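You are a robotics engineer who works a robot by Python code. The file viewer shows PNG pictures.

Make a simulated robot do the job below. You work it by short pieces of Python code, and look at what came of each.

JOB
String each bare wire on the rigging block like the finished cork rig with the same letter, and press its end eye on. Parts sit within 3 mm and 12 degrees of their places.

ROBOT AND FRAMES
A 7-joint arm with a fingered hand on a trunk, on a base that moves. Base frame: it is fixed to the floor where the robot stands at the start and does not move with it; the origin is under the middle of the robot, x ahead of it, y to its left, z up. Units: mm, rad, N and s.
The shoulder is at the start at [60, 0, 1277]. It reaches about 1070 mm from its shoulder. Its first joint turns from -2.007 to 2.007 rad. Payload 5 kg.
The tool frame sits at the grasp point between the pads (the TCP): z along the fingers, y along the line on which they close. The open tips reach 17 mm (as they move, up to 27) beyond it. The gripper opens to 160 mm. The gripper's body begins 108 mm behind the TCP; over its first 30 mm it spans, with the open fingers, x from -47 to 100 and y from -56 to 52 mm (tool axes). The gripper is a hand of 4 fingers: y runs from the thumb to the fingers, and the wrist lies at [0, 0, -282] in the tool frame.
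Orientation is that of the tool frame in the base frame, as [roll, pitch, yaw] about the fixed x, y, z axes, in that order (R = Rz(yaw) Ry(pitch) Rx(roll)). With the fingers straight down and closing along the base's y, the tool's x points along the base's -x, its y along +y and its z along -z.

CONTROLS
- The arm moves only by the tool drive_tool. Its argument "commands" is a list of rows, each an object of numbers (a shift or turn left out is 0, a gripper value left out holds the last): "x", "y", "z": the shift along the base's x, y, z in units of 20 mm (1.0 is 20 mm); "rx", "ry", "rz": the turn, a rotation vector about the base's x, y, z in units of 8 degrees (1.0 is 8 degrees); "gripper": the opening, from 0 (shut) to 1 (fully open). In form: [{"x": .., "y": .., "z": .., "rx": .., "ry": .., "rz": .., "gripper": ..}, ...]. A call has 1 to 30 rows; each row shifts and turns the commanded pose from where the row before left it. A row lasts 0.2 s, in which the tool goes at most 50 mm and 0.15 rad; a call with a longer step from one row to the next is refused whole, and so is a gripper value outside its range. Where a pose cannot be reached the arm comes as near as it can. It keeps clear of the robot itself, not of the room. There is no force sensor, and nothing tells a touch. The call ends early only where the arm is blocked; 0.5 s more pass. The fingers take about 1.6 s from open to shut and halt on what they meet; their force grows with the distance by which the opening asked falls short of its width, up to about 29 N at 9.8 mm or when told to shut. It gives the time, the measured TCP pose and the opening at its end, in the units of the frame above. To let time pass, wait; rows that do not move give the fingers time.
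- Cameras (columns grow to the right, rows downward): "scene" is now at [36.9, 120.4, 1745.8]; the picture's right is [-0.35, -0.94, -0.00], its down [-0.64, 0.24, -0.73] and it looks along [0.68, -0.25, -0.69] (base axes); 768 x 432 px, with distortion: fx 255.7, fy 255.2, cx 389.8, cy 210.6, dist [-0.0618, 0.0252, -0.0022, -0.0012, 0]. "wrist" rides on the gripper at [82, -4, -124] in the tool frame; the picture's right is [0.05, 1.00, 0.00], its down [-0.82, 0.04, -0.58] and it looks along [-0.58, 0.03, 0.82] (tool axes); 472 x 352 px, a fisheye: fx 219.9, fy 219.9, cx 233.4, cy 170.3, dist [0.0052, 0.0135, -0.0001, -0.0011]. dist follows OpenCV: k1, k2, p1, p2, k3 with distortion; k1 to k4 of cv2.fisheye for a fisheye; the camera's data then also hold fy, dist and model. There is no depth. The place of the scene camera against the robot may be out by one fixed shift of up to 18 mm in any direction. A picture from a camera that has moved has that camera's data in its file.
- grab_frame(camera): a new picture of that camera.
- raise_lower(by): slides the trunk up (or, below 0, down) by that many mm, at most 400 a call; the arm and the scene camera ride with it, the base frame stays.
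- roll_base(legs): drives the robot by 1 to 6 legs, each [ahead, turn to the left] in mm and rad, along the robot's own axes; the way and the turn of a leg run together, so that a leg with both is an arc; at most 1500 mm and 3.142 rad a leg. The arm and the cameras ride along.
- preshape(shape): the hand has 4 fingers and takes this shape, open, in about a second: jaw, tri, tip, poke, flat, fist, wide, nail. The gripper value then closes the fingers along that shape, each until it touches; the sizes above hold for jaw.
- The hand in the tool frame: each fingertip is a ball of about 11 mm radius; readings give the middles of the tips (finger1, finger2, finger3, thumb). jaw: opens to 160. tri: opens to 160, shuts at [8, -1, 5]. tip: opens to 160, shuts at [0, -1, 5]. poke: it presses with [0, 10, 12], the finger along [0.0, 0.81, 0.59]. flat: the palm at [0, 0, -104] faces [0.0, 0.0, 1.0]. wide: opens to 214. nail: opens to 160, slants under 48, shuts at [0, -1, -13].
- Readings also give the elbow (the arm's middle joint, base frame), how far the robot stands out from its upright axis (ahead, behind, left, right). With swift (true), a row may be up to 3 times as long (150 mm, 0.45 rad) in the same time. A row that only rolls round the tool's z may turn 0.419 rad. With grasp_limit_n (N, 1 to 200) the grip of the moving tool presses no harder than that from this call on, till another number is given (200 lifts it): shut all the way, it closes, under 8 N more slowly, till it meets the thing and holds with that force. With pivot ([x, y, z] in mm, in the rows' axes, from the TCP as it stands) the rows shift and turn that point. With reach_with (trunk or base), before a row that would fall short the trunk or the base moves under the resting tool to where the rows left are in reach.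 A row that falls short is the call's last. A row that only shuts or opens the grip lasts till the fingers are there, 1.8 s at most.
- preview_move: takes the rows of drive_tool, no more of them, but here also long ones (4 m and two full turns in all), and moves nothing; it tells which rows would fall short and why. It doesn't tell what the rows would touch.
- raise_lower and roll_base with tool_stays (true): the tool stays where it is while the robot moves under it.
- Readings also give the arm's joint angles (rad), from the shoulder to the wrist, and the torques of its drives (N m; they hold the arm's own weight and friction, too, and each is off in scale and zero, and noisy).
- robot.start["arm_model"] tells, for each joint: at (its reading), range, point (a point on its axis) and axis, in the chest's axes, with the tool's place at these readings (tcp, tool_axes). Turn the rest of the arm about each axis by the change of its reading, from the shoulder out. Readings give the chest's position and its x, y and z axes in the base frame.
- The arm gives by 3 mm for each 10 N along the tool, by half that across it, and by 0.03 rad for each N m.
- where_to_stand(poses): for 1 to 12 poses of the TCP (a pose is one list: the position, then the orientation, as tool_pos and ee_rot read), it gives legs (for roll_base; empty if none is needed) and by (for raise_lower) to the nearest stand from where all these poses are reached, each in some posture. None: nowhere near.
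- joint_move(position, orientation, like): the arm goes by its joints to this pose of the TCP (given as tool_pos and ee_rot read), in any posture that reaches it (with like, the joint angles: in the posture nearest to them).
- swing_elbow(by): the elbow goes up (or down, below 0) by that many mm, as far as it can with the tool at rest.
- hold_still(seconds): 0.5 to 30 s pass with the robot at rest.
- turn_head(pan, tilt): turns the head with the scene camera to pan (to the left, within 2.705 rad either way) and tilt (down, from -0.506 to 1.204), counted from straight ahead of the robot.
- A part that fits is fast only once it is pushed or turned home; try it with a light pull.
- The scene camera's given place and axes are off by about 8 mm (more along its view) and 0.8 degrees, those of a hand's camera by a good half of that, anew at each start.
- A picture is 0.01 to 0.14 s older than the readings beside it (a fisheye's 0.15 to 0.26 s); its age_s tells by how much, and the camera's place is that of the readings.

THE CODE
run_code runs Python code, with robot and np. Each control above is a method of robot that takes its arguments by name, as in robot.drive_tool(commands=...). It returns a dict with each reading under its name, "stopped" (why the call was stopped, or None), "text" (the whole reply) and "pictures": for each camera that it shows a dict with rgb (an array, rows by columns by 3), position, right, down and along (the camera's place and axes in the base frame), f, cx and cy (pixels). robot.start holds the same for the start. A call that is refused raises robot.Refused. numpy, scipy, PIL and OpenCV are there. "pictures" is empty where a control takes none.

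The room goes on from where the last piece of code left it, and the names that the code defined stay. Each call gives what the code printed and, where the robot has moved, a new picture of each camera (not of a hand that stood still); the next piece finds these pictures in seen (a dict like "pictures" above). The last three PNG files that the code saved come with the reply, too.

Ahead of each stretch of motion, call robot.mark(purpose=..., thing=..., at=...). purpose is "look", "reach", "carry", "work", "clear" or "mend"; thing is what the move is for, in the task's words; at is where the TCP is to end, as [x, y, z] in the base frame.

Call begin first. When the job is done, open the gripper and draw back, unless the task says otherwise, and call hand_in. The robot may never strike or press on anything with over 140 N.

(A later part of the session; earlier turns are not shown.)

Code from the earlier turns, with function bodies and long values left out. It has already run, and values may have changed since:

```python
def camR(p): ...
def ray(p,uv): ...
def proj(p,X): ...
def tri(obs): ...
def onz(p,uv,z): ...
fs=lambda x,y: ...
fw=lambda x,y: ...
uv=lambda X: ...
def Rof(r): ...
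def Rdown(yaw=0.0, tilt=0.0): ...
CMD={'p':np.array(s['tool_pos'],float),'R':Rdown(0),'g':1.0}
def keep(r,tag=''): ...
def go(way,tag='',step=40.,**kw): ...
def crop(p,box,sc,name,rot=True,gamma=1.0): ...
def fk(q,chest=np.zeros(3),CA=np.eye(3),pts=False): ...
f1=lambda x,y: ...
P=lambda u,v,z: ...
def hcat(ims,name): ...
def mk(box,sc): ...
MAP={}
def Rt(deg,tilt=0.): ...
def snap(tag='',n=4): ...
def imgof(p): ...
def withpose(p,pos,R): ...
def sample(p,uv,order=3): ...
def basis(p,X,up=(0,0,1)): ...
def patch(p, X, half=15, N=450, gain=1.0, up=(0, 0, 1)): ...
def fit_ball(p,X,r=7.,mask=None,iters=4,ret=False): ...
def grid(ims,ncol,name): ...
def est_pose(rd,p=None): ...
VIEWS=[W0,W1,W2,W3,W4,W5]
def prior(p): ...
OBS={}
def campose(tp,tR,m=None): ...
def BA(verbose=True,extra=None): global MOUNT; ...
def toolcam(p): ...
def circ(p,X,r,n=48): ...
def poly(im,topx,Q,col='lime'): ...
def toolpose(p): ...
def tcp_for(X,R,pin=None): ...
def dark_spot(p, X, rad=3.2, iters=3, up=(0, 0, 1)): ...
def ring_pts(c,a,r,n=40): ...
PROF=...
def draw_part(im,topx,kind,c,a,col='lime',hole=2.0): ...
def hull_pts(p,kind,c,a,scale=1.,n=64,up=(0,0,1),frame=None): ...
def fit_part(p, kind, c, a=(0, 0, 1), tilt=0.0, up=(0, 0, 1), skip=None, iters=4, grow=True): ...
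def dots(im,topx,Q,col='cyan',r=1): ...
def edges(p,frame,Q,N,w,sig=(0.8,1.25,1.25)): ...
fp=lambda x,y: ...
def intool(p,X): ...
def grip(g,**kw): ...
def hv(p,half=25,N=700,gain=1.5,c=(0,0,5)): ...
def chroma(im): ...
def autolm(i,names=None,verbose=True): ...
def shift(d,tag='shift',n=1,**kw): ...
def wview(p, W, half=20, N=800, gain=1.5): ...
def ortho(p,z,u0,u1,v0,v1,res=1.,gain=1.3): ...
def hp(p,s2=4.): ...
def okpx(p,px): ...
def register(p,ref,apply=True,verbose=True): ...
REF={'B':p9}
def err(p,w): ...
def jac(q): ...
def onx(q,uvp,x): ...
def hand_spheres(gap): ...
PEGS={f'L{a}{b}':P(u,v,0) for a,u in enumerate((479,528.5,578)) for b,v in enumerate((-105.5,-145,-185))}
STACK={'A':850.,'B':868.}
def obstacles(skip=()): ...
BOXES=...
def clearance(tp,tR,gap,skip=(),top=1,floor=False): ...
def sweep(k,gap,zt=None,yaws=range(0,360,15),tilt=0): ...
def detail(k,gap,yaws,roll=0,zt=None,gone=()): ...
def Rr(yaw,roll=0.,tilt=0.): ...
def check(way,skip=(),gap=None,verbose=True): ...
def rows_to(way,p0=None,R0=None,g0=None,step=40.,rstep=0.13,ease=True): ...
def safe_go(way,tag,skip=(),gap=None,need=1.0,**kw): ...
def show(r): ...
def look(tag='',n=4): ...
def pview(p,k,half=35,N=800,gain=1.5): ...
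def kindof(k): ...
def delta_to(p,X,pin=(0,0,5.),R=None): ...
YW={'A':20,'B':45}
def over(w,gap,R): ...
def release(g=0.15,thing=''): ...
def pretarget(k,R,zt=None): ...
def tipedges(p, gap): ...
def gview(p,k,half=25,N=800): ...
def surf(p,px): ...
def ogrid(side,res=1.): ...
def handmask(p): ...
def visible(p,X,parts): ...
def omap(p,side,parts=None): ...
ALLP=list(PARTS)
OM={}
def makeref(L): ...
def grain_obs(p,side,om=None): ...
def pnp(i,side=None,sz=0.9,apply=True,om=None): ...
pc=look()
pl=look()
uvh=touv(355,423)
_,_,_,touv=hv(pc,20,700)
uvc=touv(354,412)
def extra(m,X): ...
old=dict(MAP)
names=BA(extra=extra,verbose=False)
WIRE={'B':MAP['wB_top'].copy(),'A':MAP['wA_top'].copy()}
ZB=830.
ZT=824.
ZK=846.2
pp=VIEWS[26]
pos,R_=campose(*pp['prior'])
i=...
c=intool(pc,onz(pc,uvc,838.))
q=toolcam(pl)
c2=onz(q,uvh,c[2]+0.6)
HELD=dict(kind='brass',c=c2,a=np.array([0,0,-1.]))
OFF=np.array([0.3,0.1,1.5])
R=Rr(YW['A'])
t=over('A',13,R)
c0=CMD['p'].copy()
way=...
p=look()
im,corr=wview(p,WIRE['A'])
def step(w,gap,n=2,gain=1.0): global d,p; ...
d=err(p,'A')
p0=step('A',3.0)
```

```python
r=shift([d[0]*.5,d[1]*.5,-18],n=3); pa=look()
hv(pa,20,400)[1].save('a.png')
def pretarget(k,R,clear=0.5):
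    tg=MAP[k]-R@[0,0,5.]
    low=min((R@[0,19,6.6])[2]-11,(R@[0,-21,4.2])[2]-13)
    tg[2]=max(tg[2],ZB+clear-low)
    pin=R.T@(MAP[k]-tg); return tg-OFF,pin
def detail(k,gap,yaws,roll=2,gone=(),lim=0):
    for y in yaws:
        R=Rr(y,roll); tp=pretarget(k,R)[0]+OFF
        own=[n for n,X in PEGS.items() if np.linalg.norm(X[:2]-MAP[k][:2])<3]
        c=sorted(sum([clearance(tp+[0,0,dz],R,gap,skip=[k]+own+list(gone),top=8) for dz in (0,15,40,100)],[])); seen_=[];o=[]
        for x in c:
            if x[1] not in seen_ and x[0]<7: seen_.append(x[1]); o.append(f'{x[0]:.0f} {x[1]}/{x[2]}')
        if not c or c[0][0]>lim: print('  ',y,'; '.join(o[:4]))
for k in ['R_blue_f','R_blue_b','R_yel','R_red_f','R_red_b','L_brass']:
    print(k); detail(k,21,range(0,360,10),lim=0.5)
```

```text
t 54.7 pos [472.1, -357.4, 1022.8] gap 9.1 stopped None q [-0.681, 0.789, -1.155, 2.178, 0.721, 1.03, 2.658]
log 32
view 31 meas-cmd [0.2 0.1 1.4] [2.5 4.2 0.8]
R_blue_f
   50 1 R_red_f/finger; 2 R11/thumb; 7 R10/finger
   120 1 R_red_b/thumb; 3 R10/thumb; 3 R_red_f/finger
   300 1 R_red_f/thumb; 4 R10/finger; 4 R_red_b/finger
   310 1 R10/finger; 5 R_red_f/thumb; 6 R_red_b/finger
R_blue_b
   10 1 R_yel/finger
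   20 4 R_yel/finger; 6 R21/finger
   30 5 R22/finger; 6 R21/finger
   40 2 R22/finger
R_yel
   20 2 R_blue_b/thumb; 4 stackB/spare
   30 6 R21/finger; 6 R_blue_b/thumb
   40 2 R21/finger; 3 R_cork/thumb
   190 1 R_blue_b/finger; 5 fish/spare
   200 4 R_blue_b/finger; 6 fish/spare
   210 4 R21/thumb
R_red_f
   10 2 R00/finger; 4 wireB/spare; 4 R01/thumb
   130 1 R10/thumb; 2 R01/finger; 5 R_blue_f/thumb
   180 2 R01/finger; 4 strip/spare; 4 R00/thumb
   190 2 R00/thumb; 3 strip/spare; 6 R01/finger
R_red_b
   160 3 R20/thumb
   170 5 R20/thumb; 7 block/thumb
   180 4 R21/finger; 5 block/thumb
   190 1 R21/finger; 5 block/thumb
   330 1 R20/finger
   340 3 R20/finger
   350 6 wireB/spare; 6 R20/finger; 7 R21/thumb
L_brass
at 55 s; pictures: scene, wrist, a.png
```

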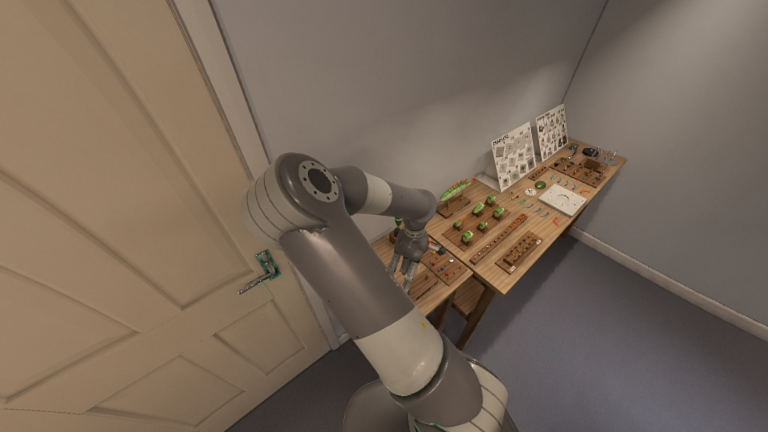

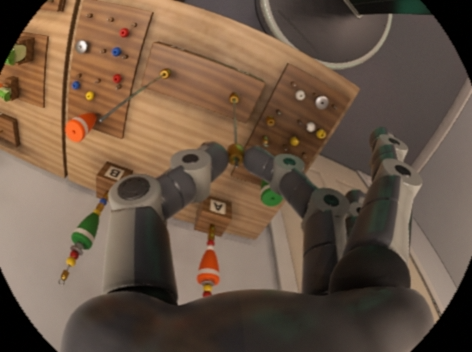

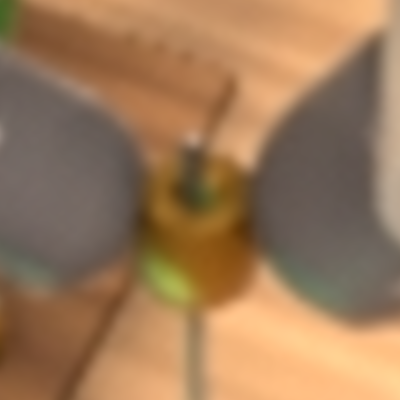

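```python
release(0.14,'brass weight on wire A'); STACK['A']=881; STACK['B']=866
def arrive(k,side):
    global p,i
    p=look(); i=len(VIEWS)-1; autolm(i,verbose=False); pnp(i,side)
    if kindof(k)=='bead':
        o=fit_part(p,'bead',MAP[k]); X=onz(p,o['uv'],MAP[k][2]); print('fit',uv(X).round(1),'shift',(X-MAP[k]).round(1),'g %.2f q %.2f n %d'%(o['g'],o['q'],o['n']))
        if o['q']<.35 and o['n']>25 and np.linalg.norm(X-MAP[k])<3: MAP[k]=X
    return p
k='R_blue_b'; MAP[k][2]=835.9; R=Rr(26,1.5); tg,pin=pretarget(k,R); print(pin,tg+OFF)
robot.mark(purpose='reach',thing='blue bead for wire B',at=list(tg))
c0=CMD['p'].copy()
way=[(c0+CMD['R']@[32,0,0],None,0.14,32),(P(462,-330,1010),Rr(24),0.14),(P(480,-500,975),R,0.14),(tg+P(-10,-2,55),R,0.135),(tg+[0,0,20],R,0.135,14)]
r=safe_go(way,'pre '+k,skip=[k]); arrive(k,'R'); d=delta_to(p,MAP[k],pin); tipedges(p,21.5)
im,_,touv=pview(p,k,45,700); im.save('a.png')
```

```text
t 56.1 pos [472.2, -357.4, 1022.6] gap 20.5 stopped None q [-0.682, 0.789, -1.155, 2.18, 0.723, 1.03, 2.66]
[-0.3, 21.5, 6.7] [0.4, -24.4, 3.0]
[ 0.    -0.192 12.347] [ 495.215 -621.737  848.248]
clear [(9.6, 'wireA', 'finger'), (25.1, 'wireA', 'thumb'), (38.2, 'wireB', 'thumb'), (15.4, 'wireB', 'spare'), (13.0, 'R22', 'finger')]
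t 59.5 pos [493.0, -622.2, 866.8] gap 21.8 stopped None q [0.061, 1.339, -0.874, 1.278, 0.73, 1.218, 2.506]
log 34
view 32 meas-cmd [-1.7 -0.1  0. ] [ 1.2  3.  -3.2]
32 pnp n 6 55 true-cmd [-2.15 -0.32  3.7 ] sdz 0.17 rms 0.4 0.33
fit [ 604.3 -516.9  835.9] shift [ 0.5 -0.2  0. ] g 0.34 q 0.16 n 64
part in tool [-2.88 -1.37 34.53] move [  2.95   0.23 -22.2 ]
pads [  9.32 -10.21] mid -0.44
at 59 s; pictures: scene, wrist, a.png
```

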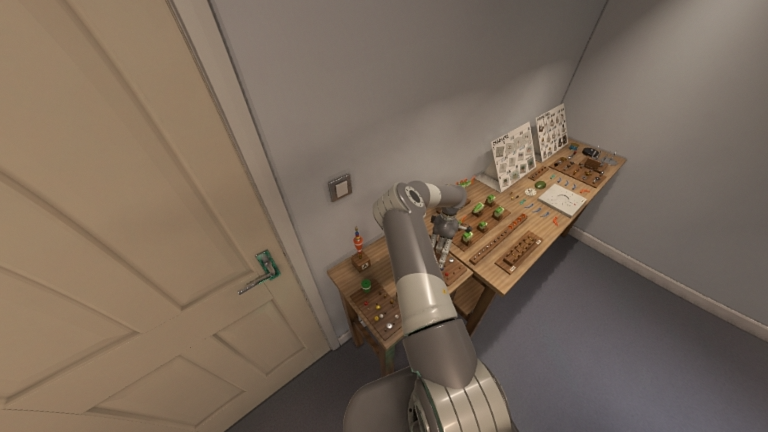

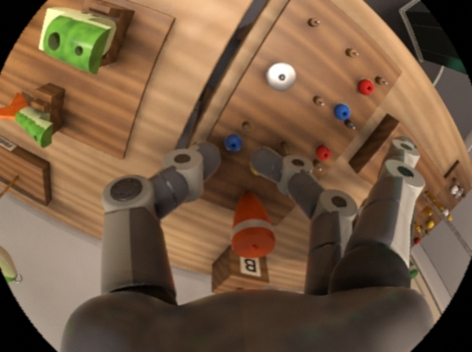

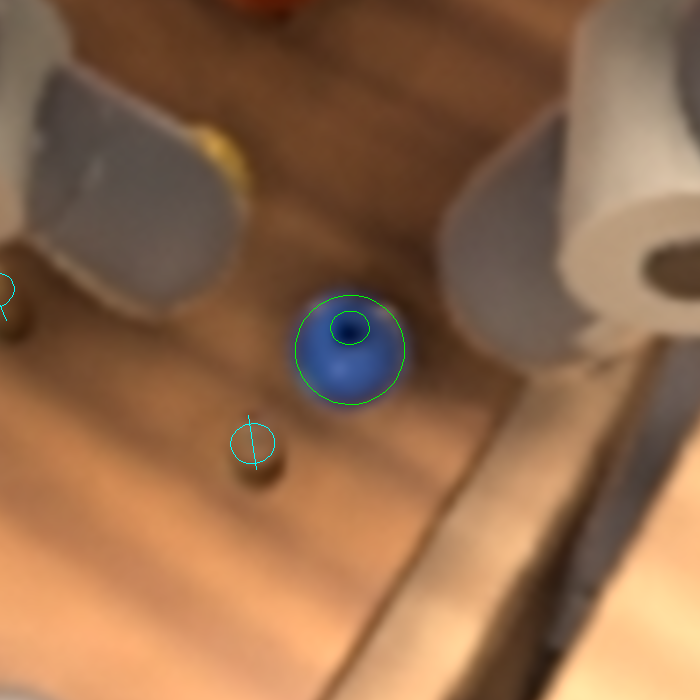

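```python
r=shift(d+[0,0,2.5],n=3); arrive(k,'R'); mid=tipedges(p,20); d=delta_to(p,MAP[k],pin+[0,mid,0])
im,touv=gview(p,k,25,600); im.save('a.png')
```

```text
t 60.4 pos [497.2, -623.1, 847.2] gap 21.8 stopped None q [0.066, 1.37, -0.86, 1.255, 0.752, 1.196, 2.519]
log 35
view 33 meas-cmd [-0.5 -0.4  0.6] [-0.3  1.  -2. ]
33 pnp n 9 52 true-cmd [-1.5   0.36  2.58] sdz 0.15 rms 0.71 0.39
fit [ 604.4 -517.2  835.9] shift [ 0.  -0.3  0. ] g 0.39 q 0.16 n 64
pads [10.42 -9.94] mid 0.24
part in tool [ 0.86 -0.98 13.71] move [-0.56 -1.18 -1.39]
centre px [310. 362.]
at 60 s; pictures: scene, wrist, a.png
```

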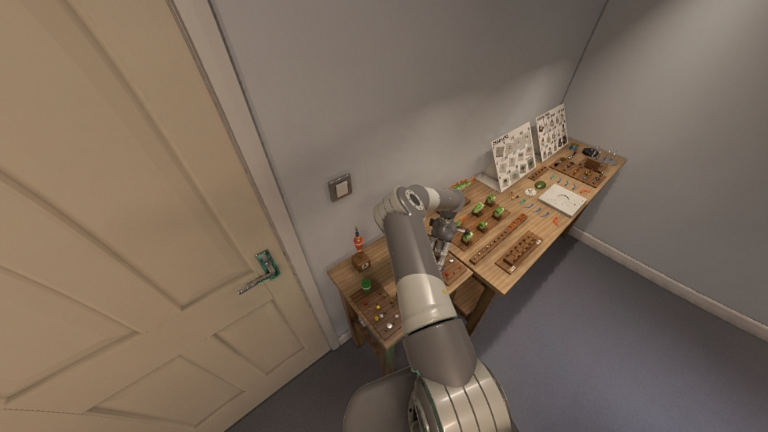

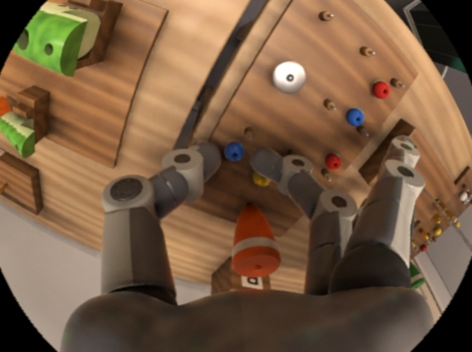

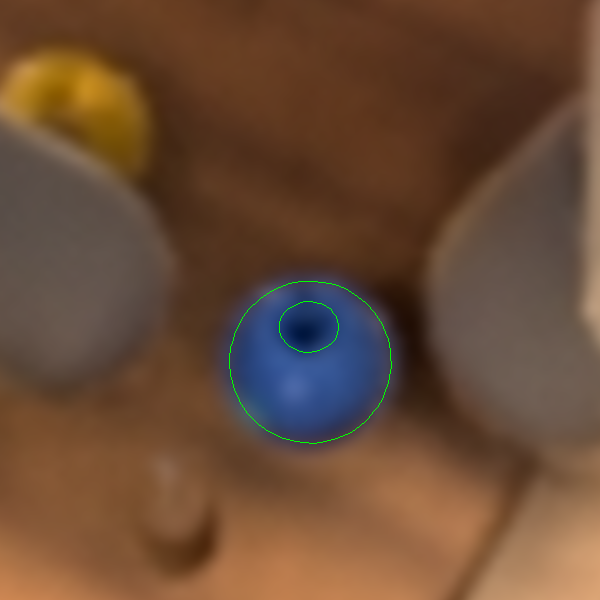

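```python
r=shift(d,n=1); arrive(k,'R'); mid=tipedges(p,20); d=delta_to(p,MAP[k],pin+[0,mid,0]); ppre=p
if np.hypot(d[0],d[1])<1.0 and abs(d[2])<1.3:
    r=grip(0.0,grasp_limit_n=6); pc=look(); print(r['fingertips'])
    grid([gview(ppre,k,20,600)[0],hv(pc,20,600)[1]],2,'a.png')
```

```text
t 60.9 pos [497.6, -622.5, 847.5] gap 22.3 stopped None q [0.07, 1.374, -0.86, 1.25, 0.754, 1.196, 2.519]
log 36
view 34 meas-cmd [-0.5  0.2  1.7] [-1.  -0.5 -2.4]
34 pnp n 6 50 true-cmd [-0.99  1.2   3.85] sdz 0.15 rms 0.26 0.38
fit [ 604.4 -517.2  835.9] shift [-0. -0.  0.] g 0.31 q 0.21 n 64
pads [10.37 -9.88] mid 0.25
part in tool [ 0.77 -0.64 13.59] move [-0.56 -0.84 -1.26]
at 61 s; pictures: scene, wrist
```

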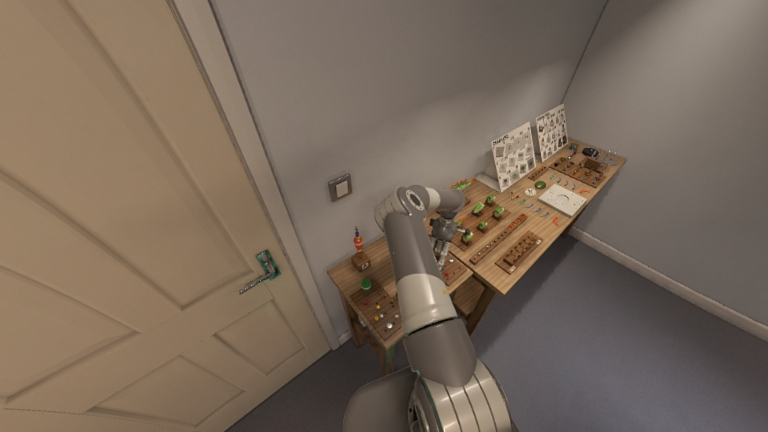

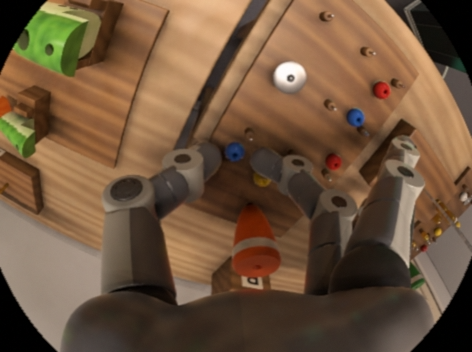

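```python
for i in (17,18,23,24,25,26,27,32,33,34):
    rd=VIEWS[i]['read']; print(i,rd['joint torques'],rd['fingertips'][1],rd['fingertips'][3],rd['tool_pos'][2],VIEWS[i]['cmd'][0][2].round(1),toolpose(VIEWS[i])[0][2].round(1))
print(jac(r['joint angles'])[:3].round(0))
grid([hv(VIEWS[i],30,500)[1] for i in (32,33,34)],3,'a.png')
```

```text
17 [-0.4, -38.05, -4.82, -6.17, 0.36, -0.26, 0.13] [-0.1, 22.4, 6.7] [0.3, -24.1, 4.6] 868.6 869.7 870.2
18 [-0.58, -39.41, -5.02, -5.59, 0.34, -0.32, 0.17] [-0.1, 22.4, 6.7] [0.3, -24.1, 4.6] 848.3 848.7 850.4
23 [0.18, -35.12, -8.26, -4.12, 0.36, -0.28, 0.19] [-0.3, 21.4, 5.7] [0.3, -22.8, 4.0] 864.5 865.9 866.6
24 [0.33, -32.6, -8.2, -4.21, 0.24, -0.26, 0.09] [-0.3, 21.4, 5.7] [0.2, -22.7, 4.2] 845.7 844.6 847.5
25 [2.13, -29.07, -7.06, -2.08, -0.28, -0.1, 0.16] [-0.5, 17.1, 4.4] [1.0, -21.2, 3.2] 845.6 841.5 843.9
26 [0.17, -28.3, -6.41, -2.98, 0.3, -0.14, 0.18] [-0.3, 15.9, 7.2] [0.2, -19.0, 4.2] 848.2 841.5 848.1
27 [-0.03, -35.5, -9.02, -4.8, 0.18, -0.02, 0.16] [-0.5, 15.2, 6.9] [0.3, -17.1, 3.9] 871.4 871.5 872.9
32 [-0.44, -39.34, -9.14, -4.71, 0.37, -0.13, 0.01] [0.7, 22.1, 6.1] [-0.7, -22.9, 3.6] 866.8 866.7 870.4
33 [0.39, -37.69, -7.61, -4.75, 0.41, -0.18, 0.13] [0.7, 22.1, 6.1] [-0.7, -22.9, 3.6] 847.2 847.0 849.6
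34 [0.09, -36.39, -8.02, -4.15, 0.22, -0.23, 0.08] [0.7, 22.1, 6.1] [-0.4, -21.6, 3.5] 847.5 845.7 849.5
[[-565. -363.  338. -474.  240.   84.    0.]
 [-331.  232.  421.  211.   -6.  229.    0.]
 [   0. -583. -292. -170.   -2.    5.    0.]]
at 61 s; pictures: a.png
```

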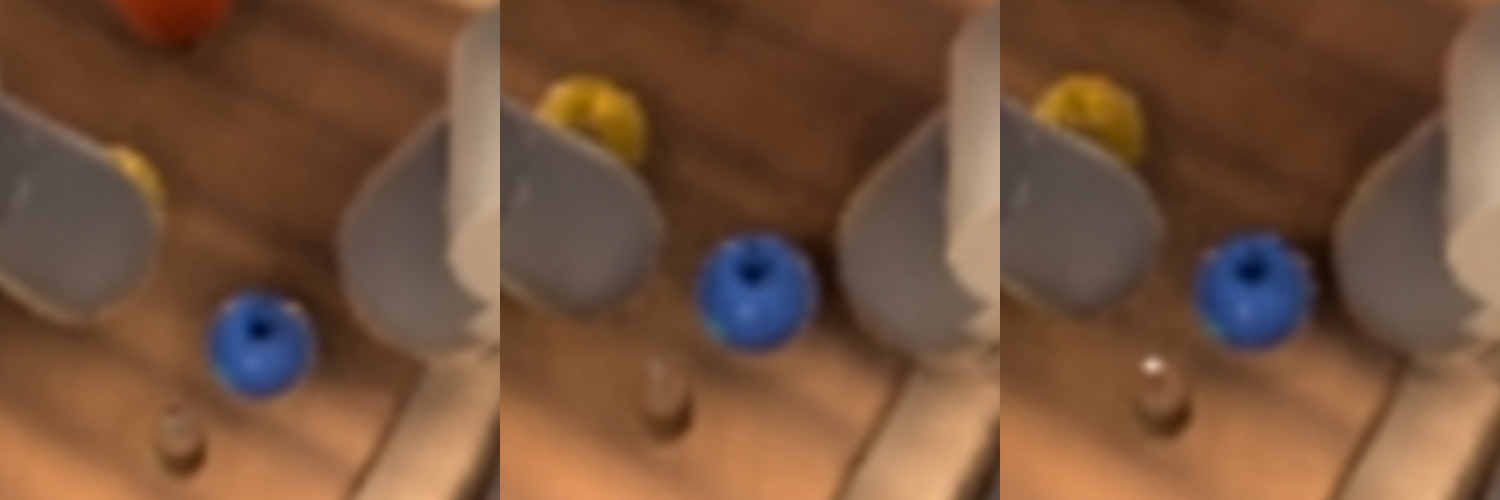

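```python
ZTOUCH=849.6
d=delta_to(p,MAP[k],[-0.4,0.25,13.6]); r=shift([d[0]*.7,d[1]*.5,2.6],n=1); arrive(k,'R'); mid=tipedges(p,20); d=delta_to(p,MAP[k],[-0.4,mid,13.6]); ppre=p
print(r['joint torques'],r['fingertips'][1],r['fingertips'][3],toolpose(p)[0])
```

```text
part in tool [ 0.77 -0.64 13.59] move [-0.89 -1.17 -0.02]
t 61.5 pos [496.3, -622.6, 847.8] gap 22.8 stopped None q [0.07, 1.37, -0.86, 1.253, 0.75, 1.197, 2.517]
log 37
view 35 meas-cmd [-0.8  1.2  0.2] [-0.3 -0.4 -2. ]
35 pnp n 6 52 true-cmd [-1.82  0.41  1.34] sdz 0.16 rms 0.31 0.39
fit [ 604.6 -517.1  835.9] shift [0.2 0.1 0. ] g 0.40 q 0.18 n 64
pads [ 10.32 -10.89] mid -0.29
part in tool [-1.25  0.31 13.71] move [ 0.66  0.81 -0.09]
[0.53, -38.76, -9.57, -4.85, 0.21, -0.11, 0.17] [0.7, 22.1, 6.1] [0.1, -24.4, 3.9] [ 494.866 -622.957  849.595]
at 61 s; pictures: scene, wrist
```

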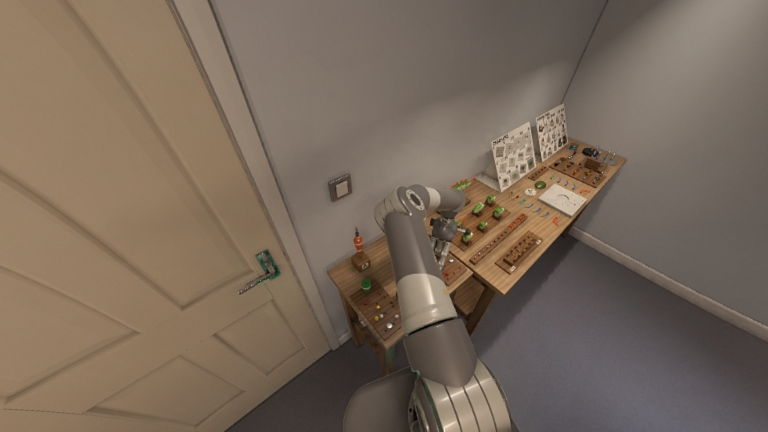

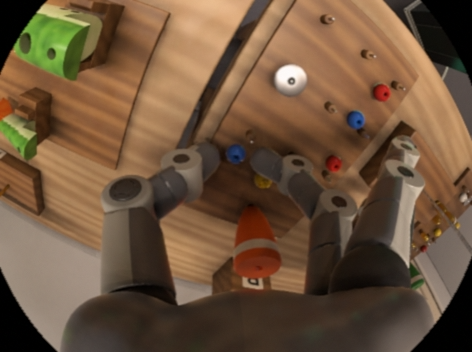

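```python
r=grip(0.0,grasp_limit_n=6); pc=look(); print(r['fingertips'],r['joint torques'])
a=gview(ppre,k,20,600)[0]; q,b,topx,_=hv(pc,20,600); draw_part(b,topx,'bead',intool(ppre,MAP[k]),[0,0,-1],hole=2.5); grid([a,b],2,'a.png')
```

```text
t 63.0 pos [495.3, -623.3, 850.6] gap 4.8 stopped None q [0.07, 1.368, -0.862, 1.253, 0.749, 1.199, 2.517]
[0.1, 11.0, 5.1] [-1.0, -12.2, 2.5]
view 36 meas-cmd [-1.2  0.4  1.7] [-0.7  0.1 -1.5]
[[29.9, 113.4, -5.3], [0.1, 11.0, 5.1], [-30.1, 113.8, -6.5], [-1.0, -12.2, 2.5]] [-0.32, -37.28, -7.96, -4.44, 0.35, -0.07, 0.2]
centre px [297. 350.]
at 63 s; pictures: scene, wrist, a.png
```

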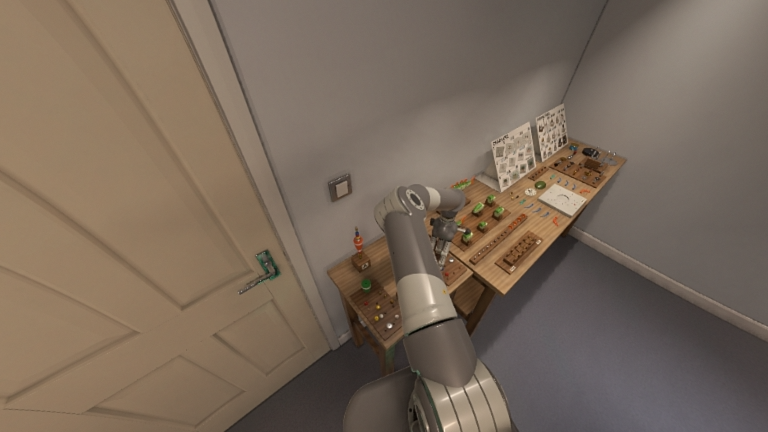

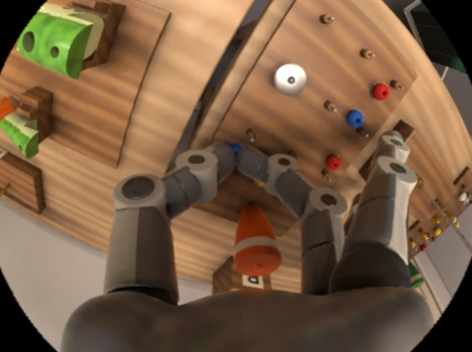

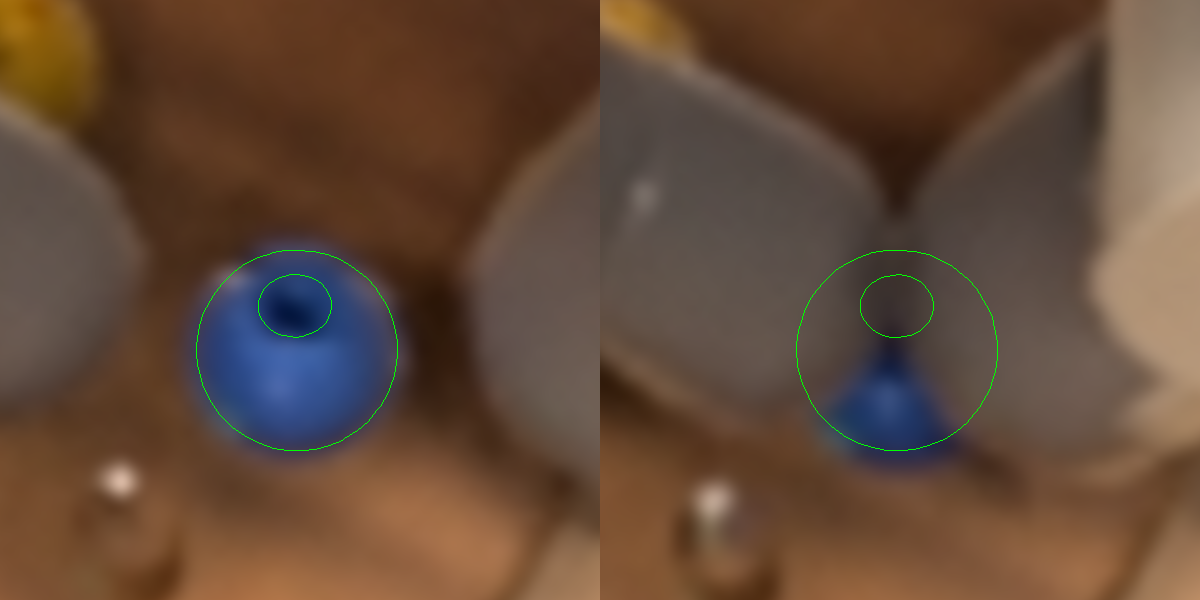

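```python
robot.mark(purpose='mend',thing='blue bead for wire B',at=list(CMD['p']+[0,0,45]))
r=go([(CMD['p']+[0,0,8],None,0,8),(CMD['p']+[0,0,45],None,0,20)],'up')
r=robot.preshape(shape='nail'); CMD['g']=1.0; keep(r); print(r['fingertips'],r['finger_gap'])
r=grip(0.15); print(r['fingertips']); arrive(k,'R')
crop(p,(70,90,440,310),4,'a.png',gamma=.8)
q,im,topx,_=hv(p,45,900,c=(0,0,-10)); f=r['fingertips']; poly(im,topx,circ(q,f[1],11)); poly(im,topx,circ(q,f[3],13)); im.save('b.png')
```

```text
t 64.1 pos [496.9, -622.3, 894.3] gap 0.3 stopped None q [0.047, 1.295, -0.89, 1.292, 0.695, 1.25, 2.505]
log 39
[[29.9, 125.0, -15.3], [0.0, 86.3, 8.7], [-30.5, 123.9, -14.7], [0.1, -88.6, 7.1]] 159.9
t 67.9 pos [496.7, -621.9, 895.3] gap 25.9 stopped None q [0.047, 1.295, -0.89, 1.293, 0.695, 1.25, 2.505]
[-0.2, 20.6, -13.3] [-0.8, -25.6, -14.2]
[[30.2, 124.3, -13.5], [-0.2, 20.6, -13.3], [-29.8, 121.6, -11.8], [-0.8, -25.6, -14.2]]
view 37 meas-cmd [0.4 1.3 1.4] [ 0.2  0.8 -1.9]
37 pnp n 6 59 true-cmd [-0.49  1.28  2.25] sdz 0.19 rms 0.2 0.29
fit [ 604.9 -517.1  835.9] shift [ 0.3 -0.1  0. ] g 0.10 q 0.05 n 64
at 68 s; pictures: scene, wrist, a.png, b.png
```

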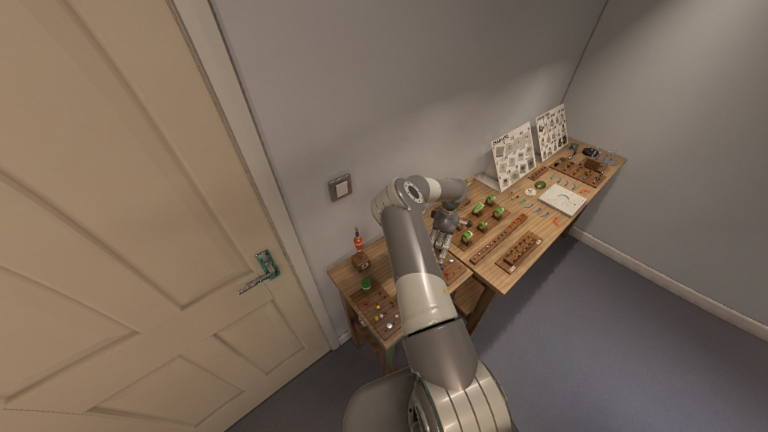

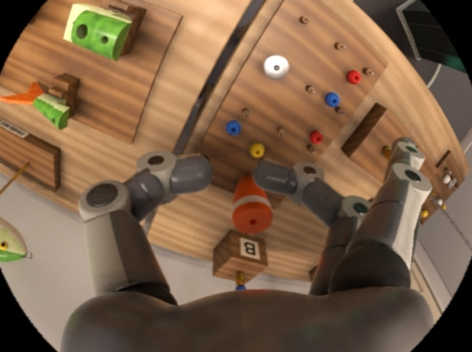

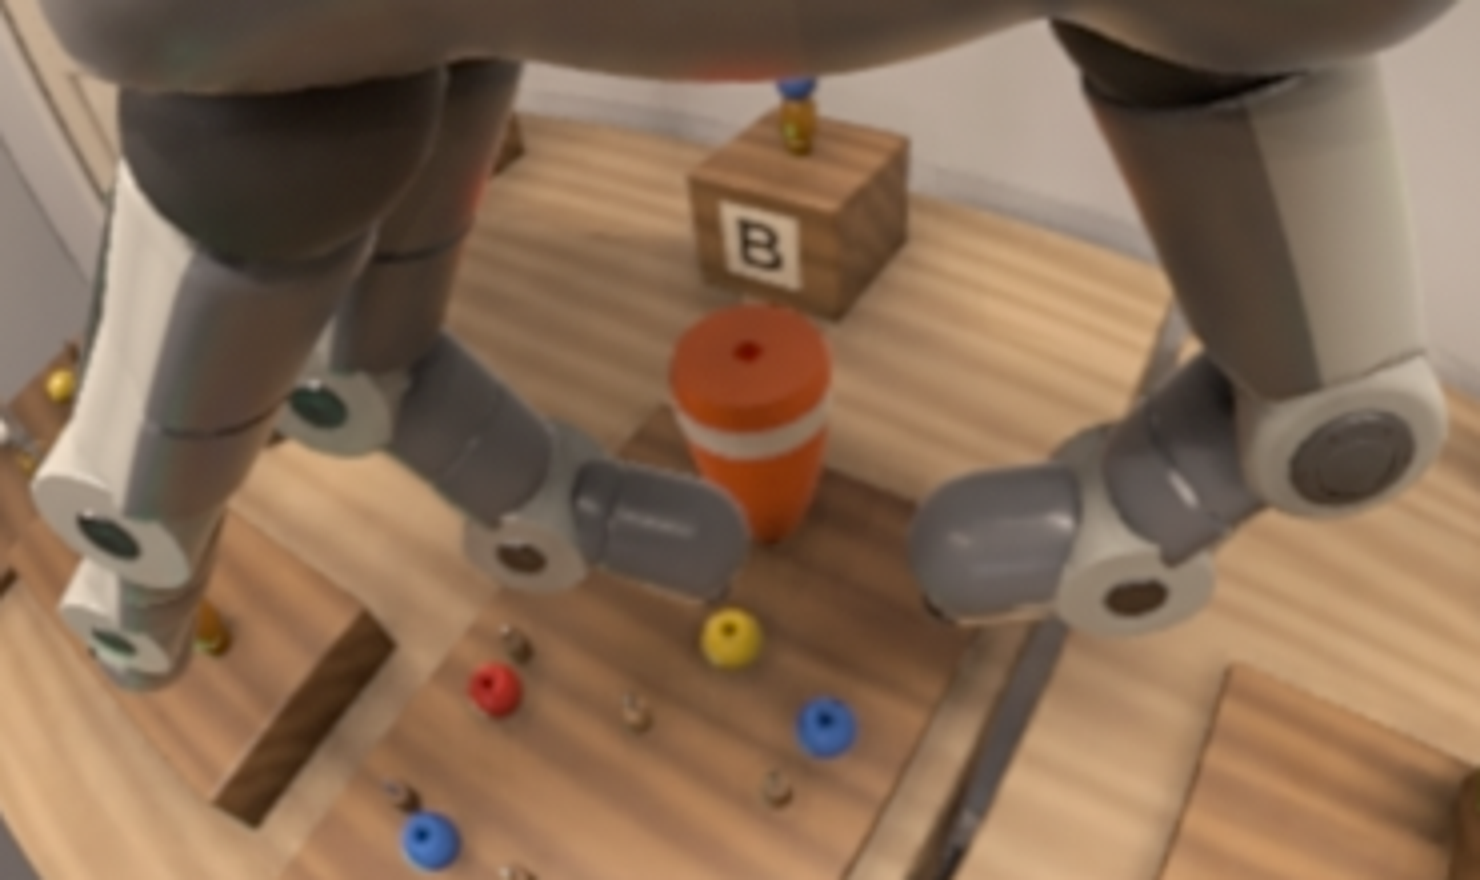

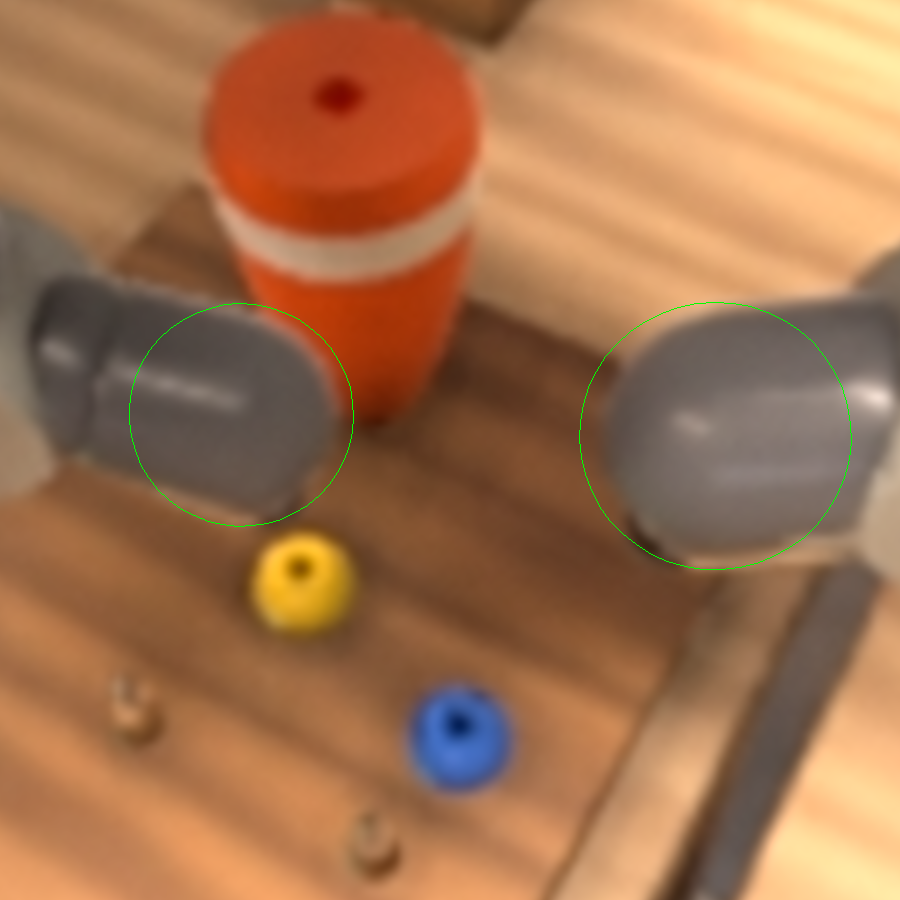

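```python
pn=p
ims=[]
for pp,c in ((pn,(0,24,-10)),(pn,(0,-28,-10)),(VIEWS[16],(0,24,6)),(VIEWS[16],(0,-25,6)),(VIEWS[3],(0,31,6)),(VIEWS[3],(0,-33,6))):
    q,im,topx,_=hv(pp,22,600,c=c,gain=1.6); ims.append(im)
grid([ims[0],ims[2],ims[4],ims[1],ims[3],ims[5]],3,'a.png')
q=toolcam(pn); f_=mk((70,90,440,310),4)
for n,u,x in [('thumb DIP',f_(1135,597),15),('thumb PIP',f_(1353,458),17),('f2 DIP',f_(520,558),12),('f2 PIP',f_(320,405),13)]: print(n,onx(q,u,x).round(1))
```

```text
thumb DIP [ 15.  -48.1 -25.3]
thumb PIP [ 17.  -66.6 -60.8]
f2 DIP [ 12.   45.3 -23.3]
f2 PIP [ 13.   64.6 -58.4]
at 68 s; pictures: a.png
```

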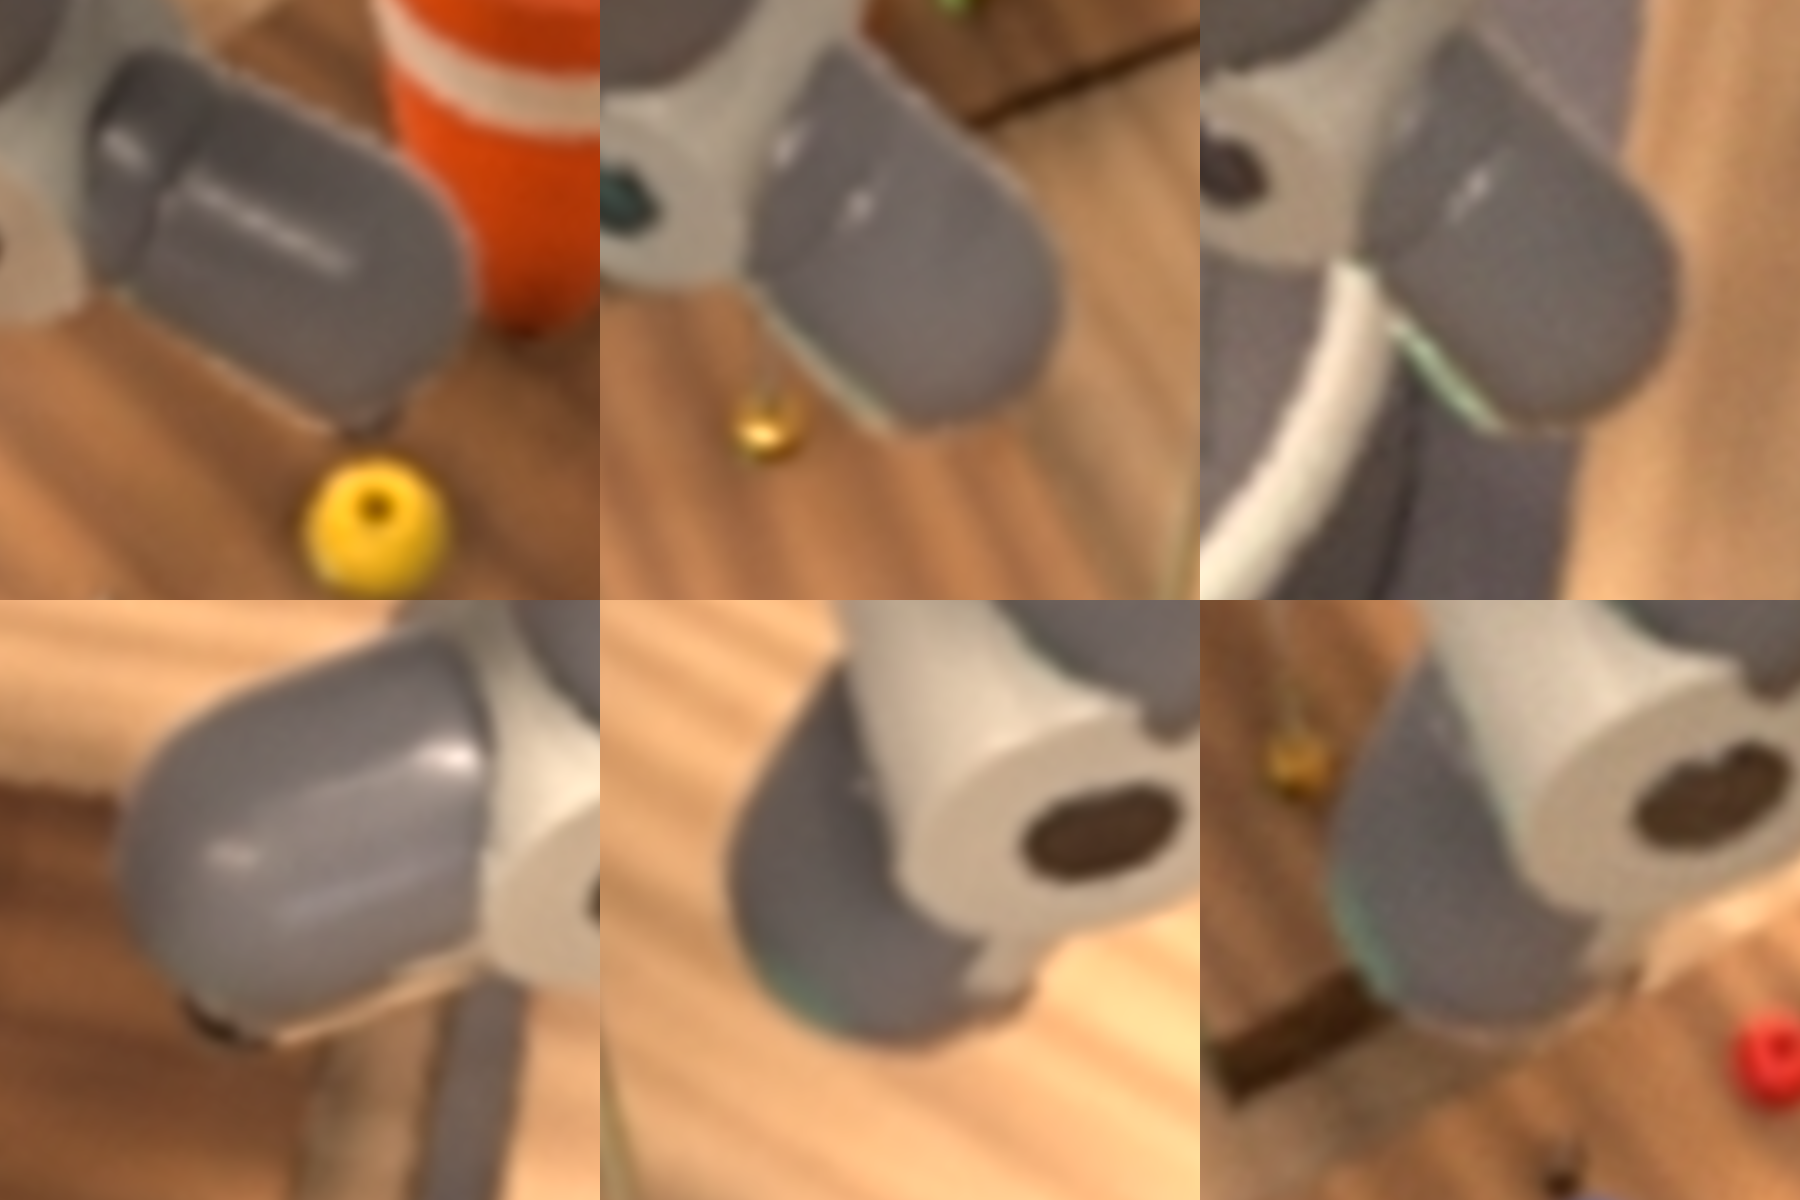

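```python
pnp(36,'R',sz=2); print(toolpose(VIEWS[36])[0],intool(VIEWS[36],MAP[k]))
ims=[]
for i,f2,th in ((32,(0,20.5,6),(0,-23.2,4)),(35,(0,21.3,6),(0,-23.9,4)),(36,(0,11,6),(0,-13,4))):
    q,im,topx,_=hv(VIEWS[i],32,640,gain=2.0); poly(im,topx,circ(q,f2,11)); poly(im,topx,circ(q,th,13)); draw_part(im,topx,'bead',intool(VIEWS[i],MAP[k]),[0,0,-1],col='red'); ims.append(im)
for i,f2,th in ((24,(0,21.2,6),(0,-22.8,4)),(25,(0,16,6),(0,-20.5,4)),(26,(0,18,6),(0,-20,4))):
    q,im,topx,_=hv(VIEWS[i],32,640,gain=2.0); poly(im,topx,circ(q,f2,11)); poly(im,topx,circ(q,th,13)); ims.append(im)
grid([i.crop((0,100,640,540)) for i in ims],3,'a.png')
```

```text
36 pnp n 0 47 true-cmd [-1.5   0.45  3.17] sdz 0.18 rms None 0.39
[ 495.186 -622.921  851.424] [-1.172  0.154 15.536]
at 68 s; pictures: a.png
```

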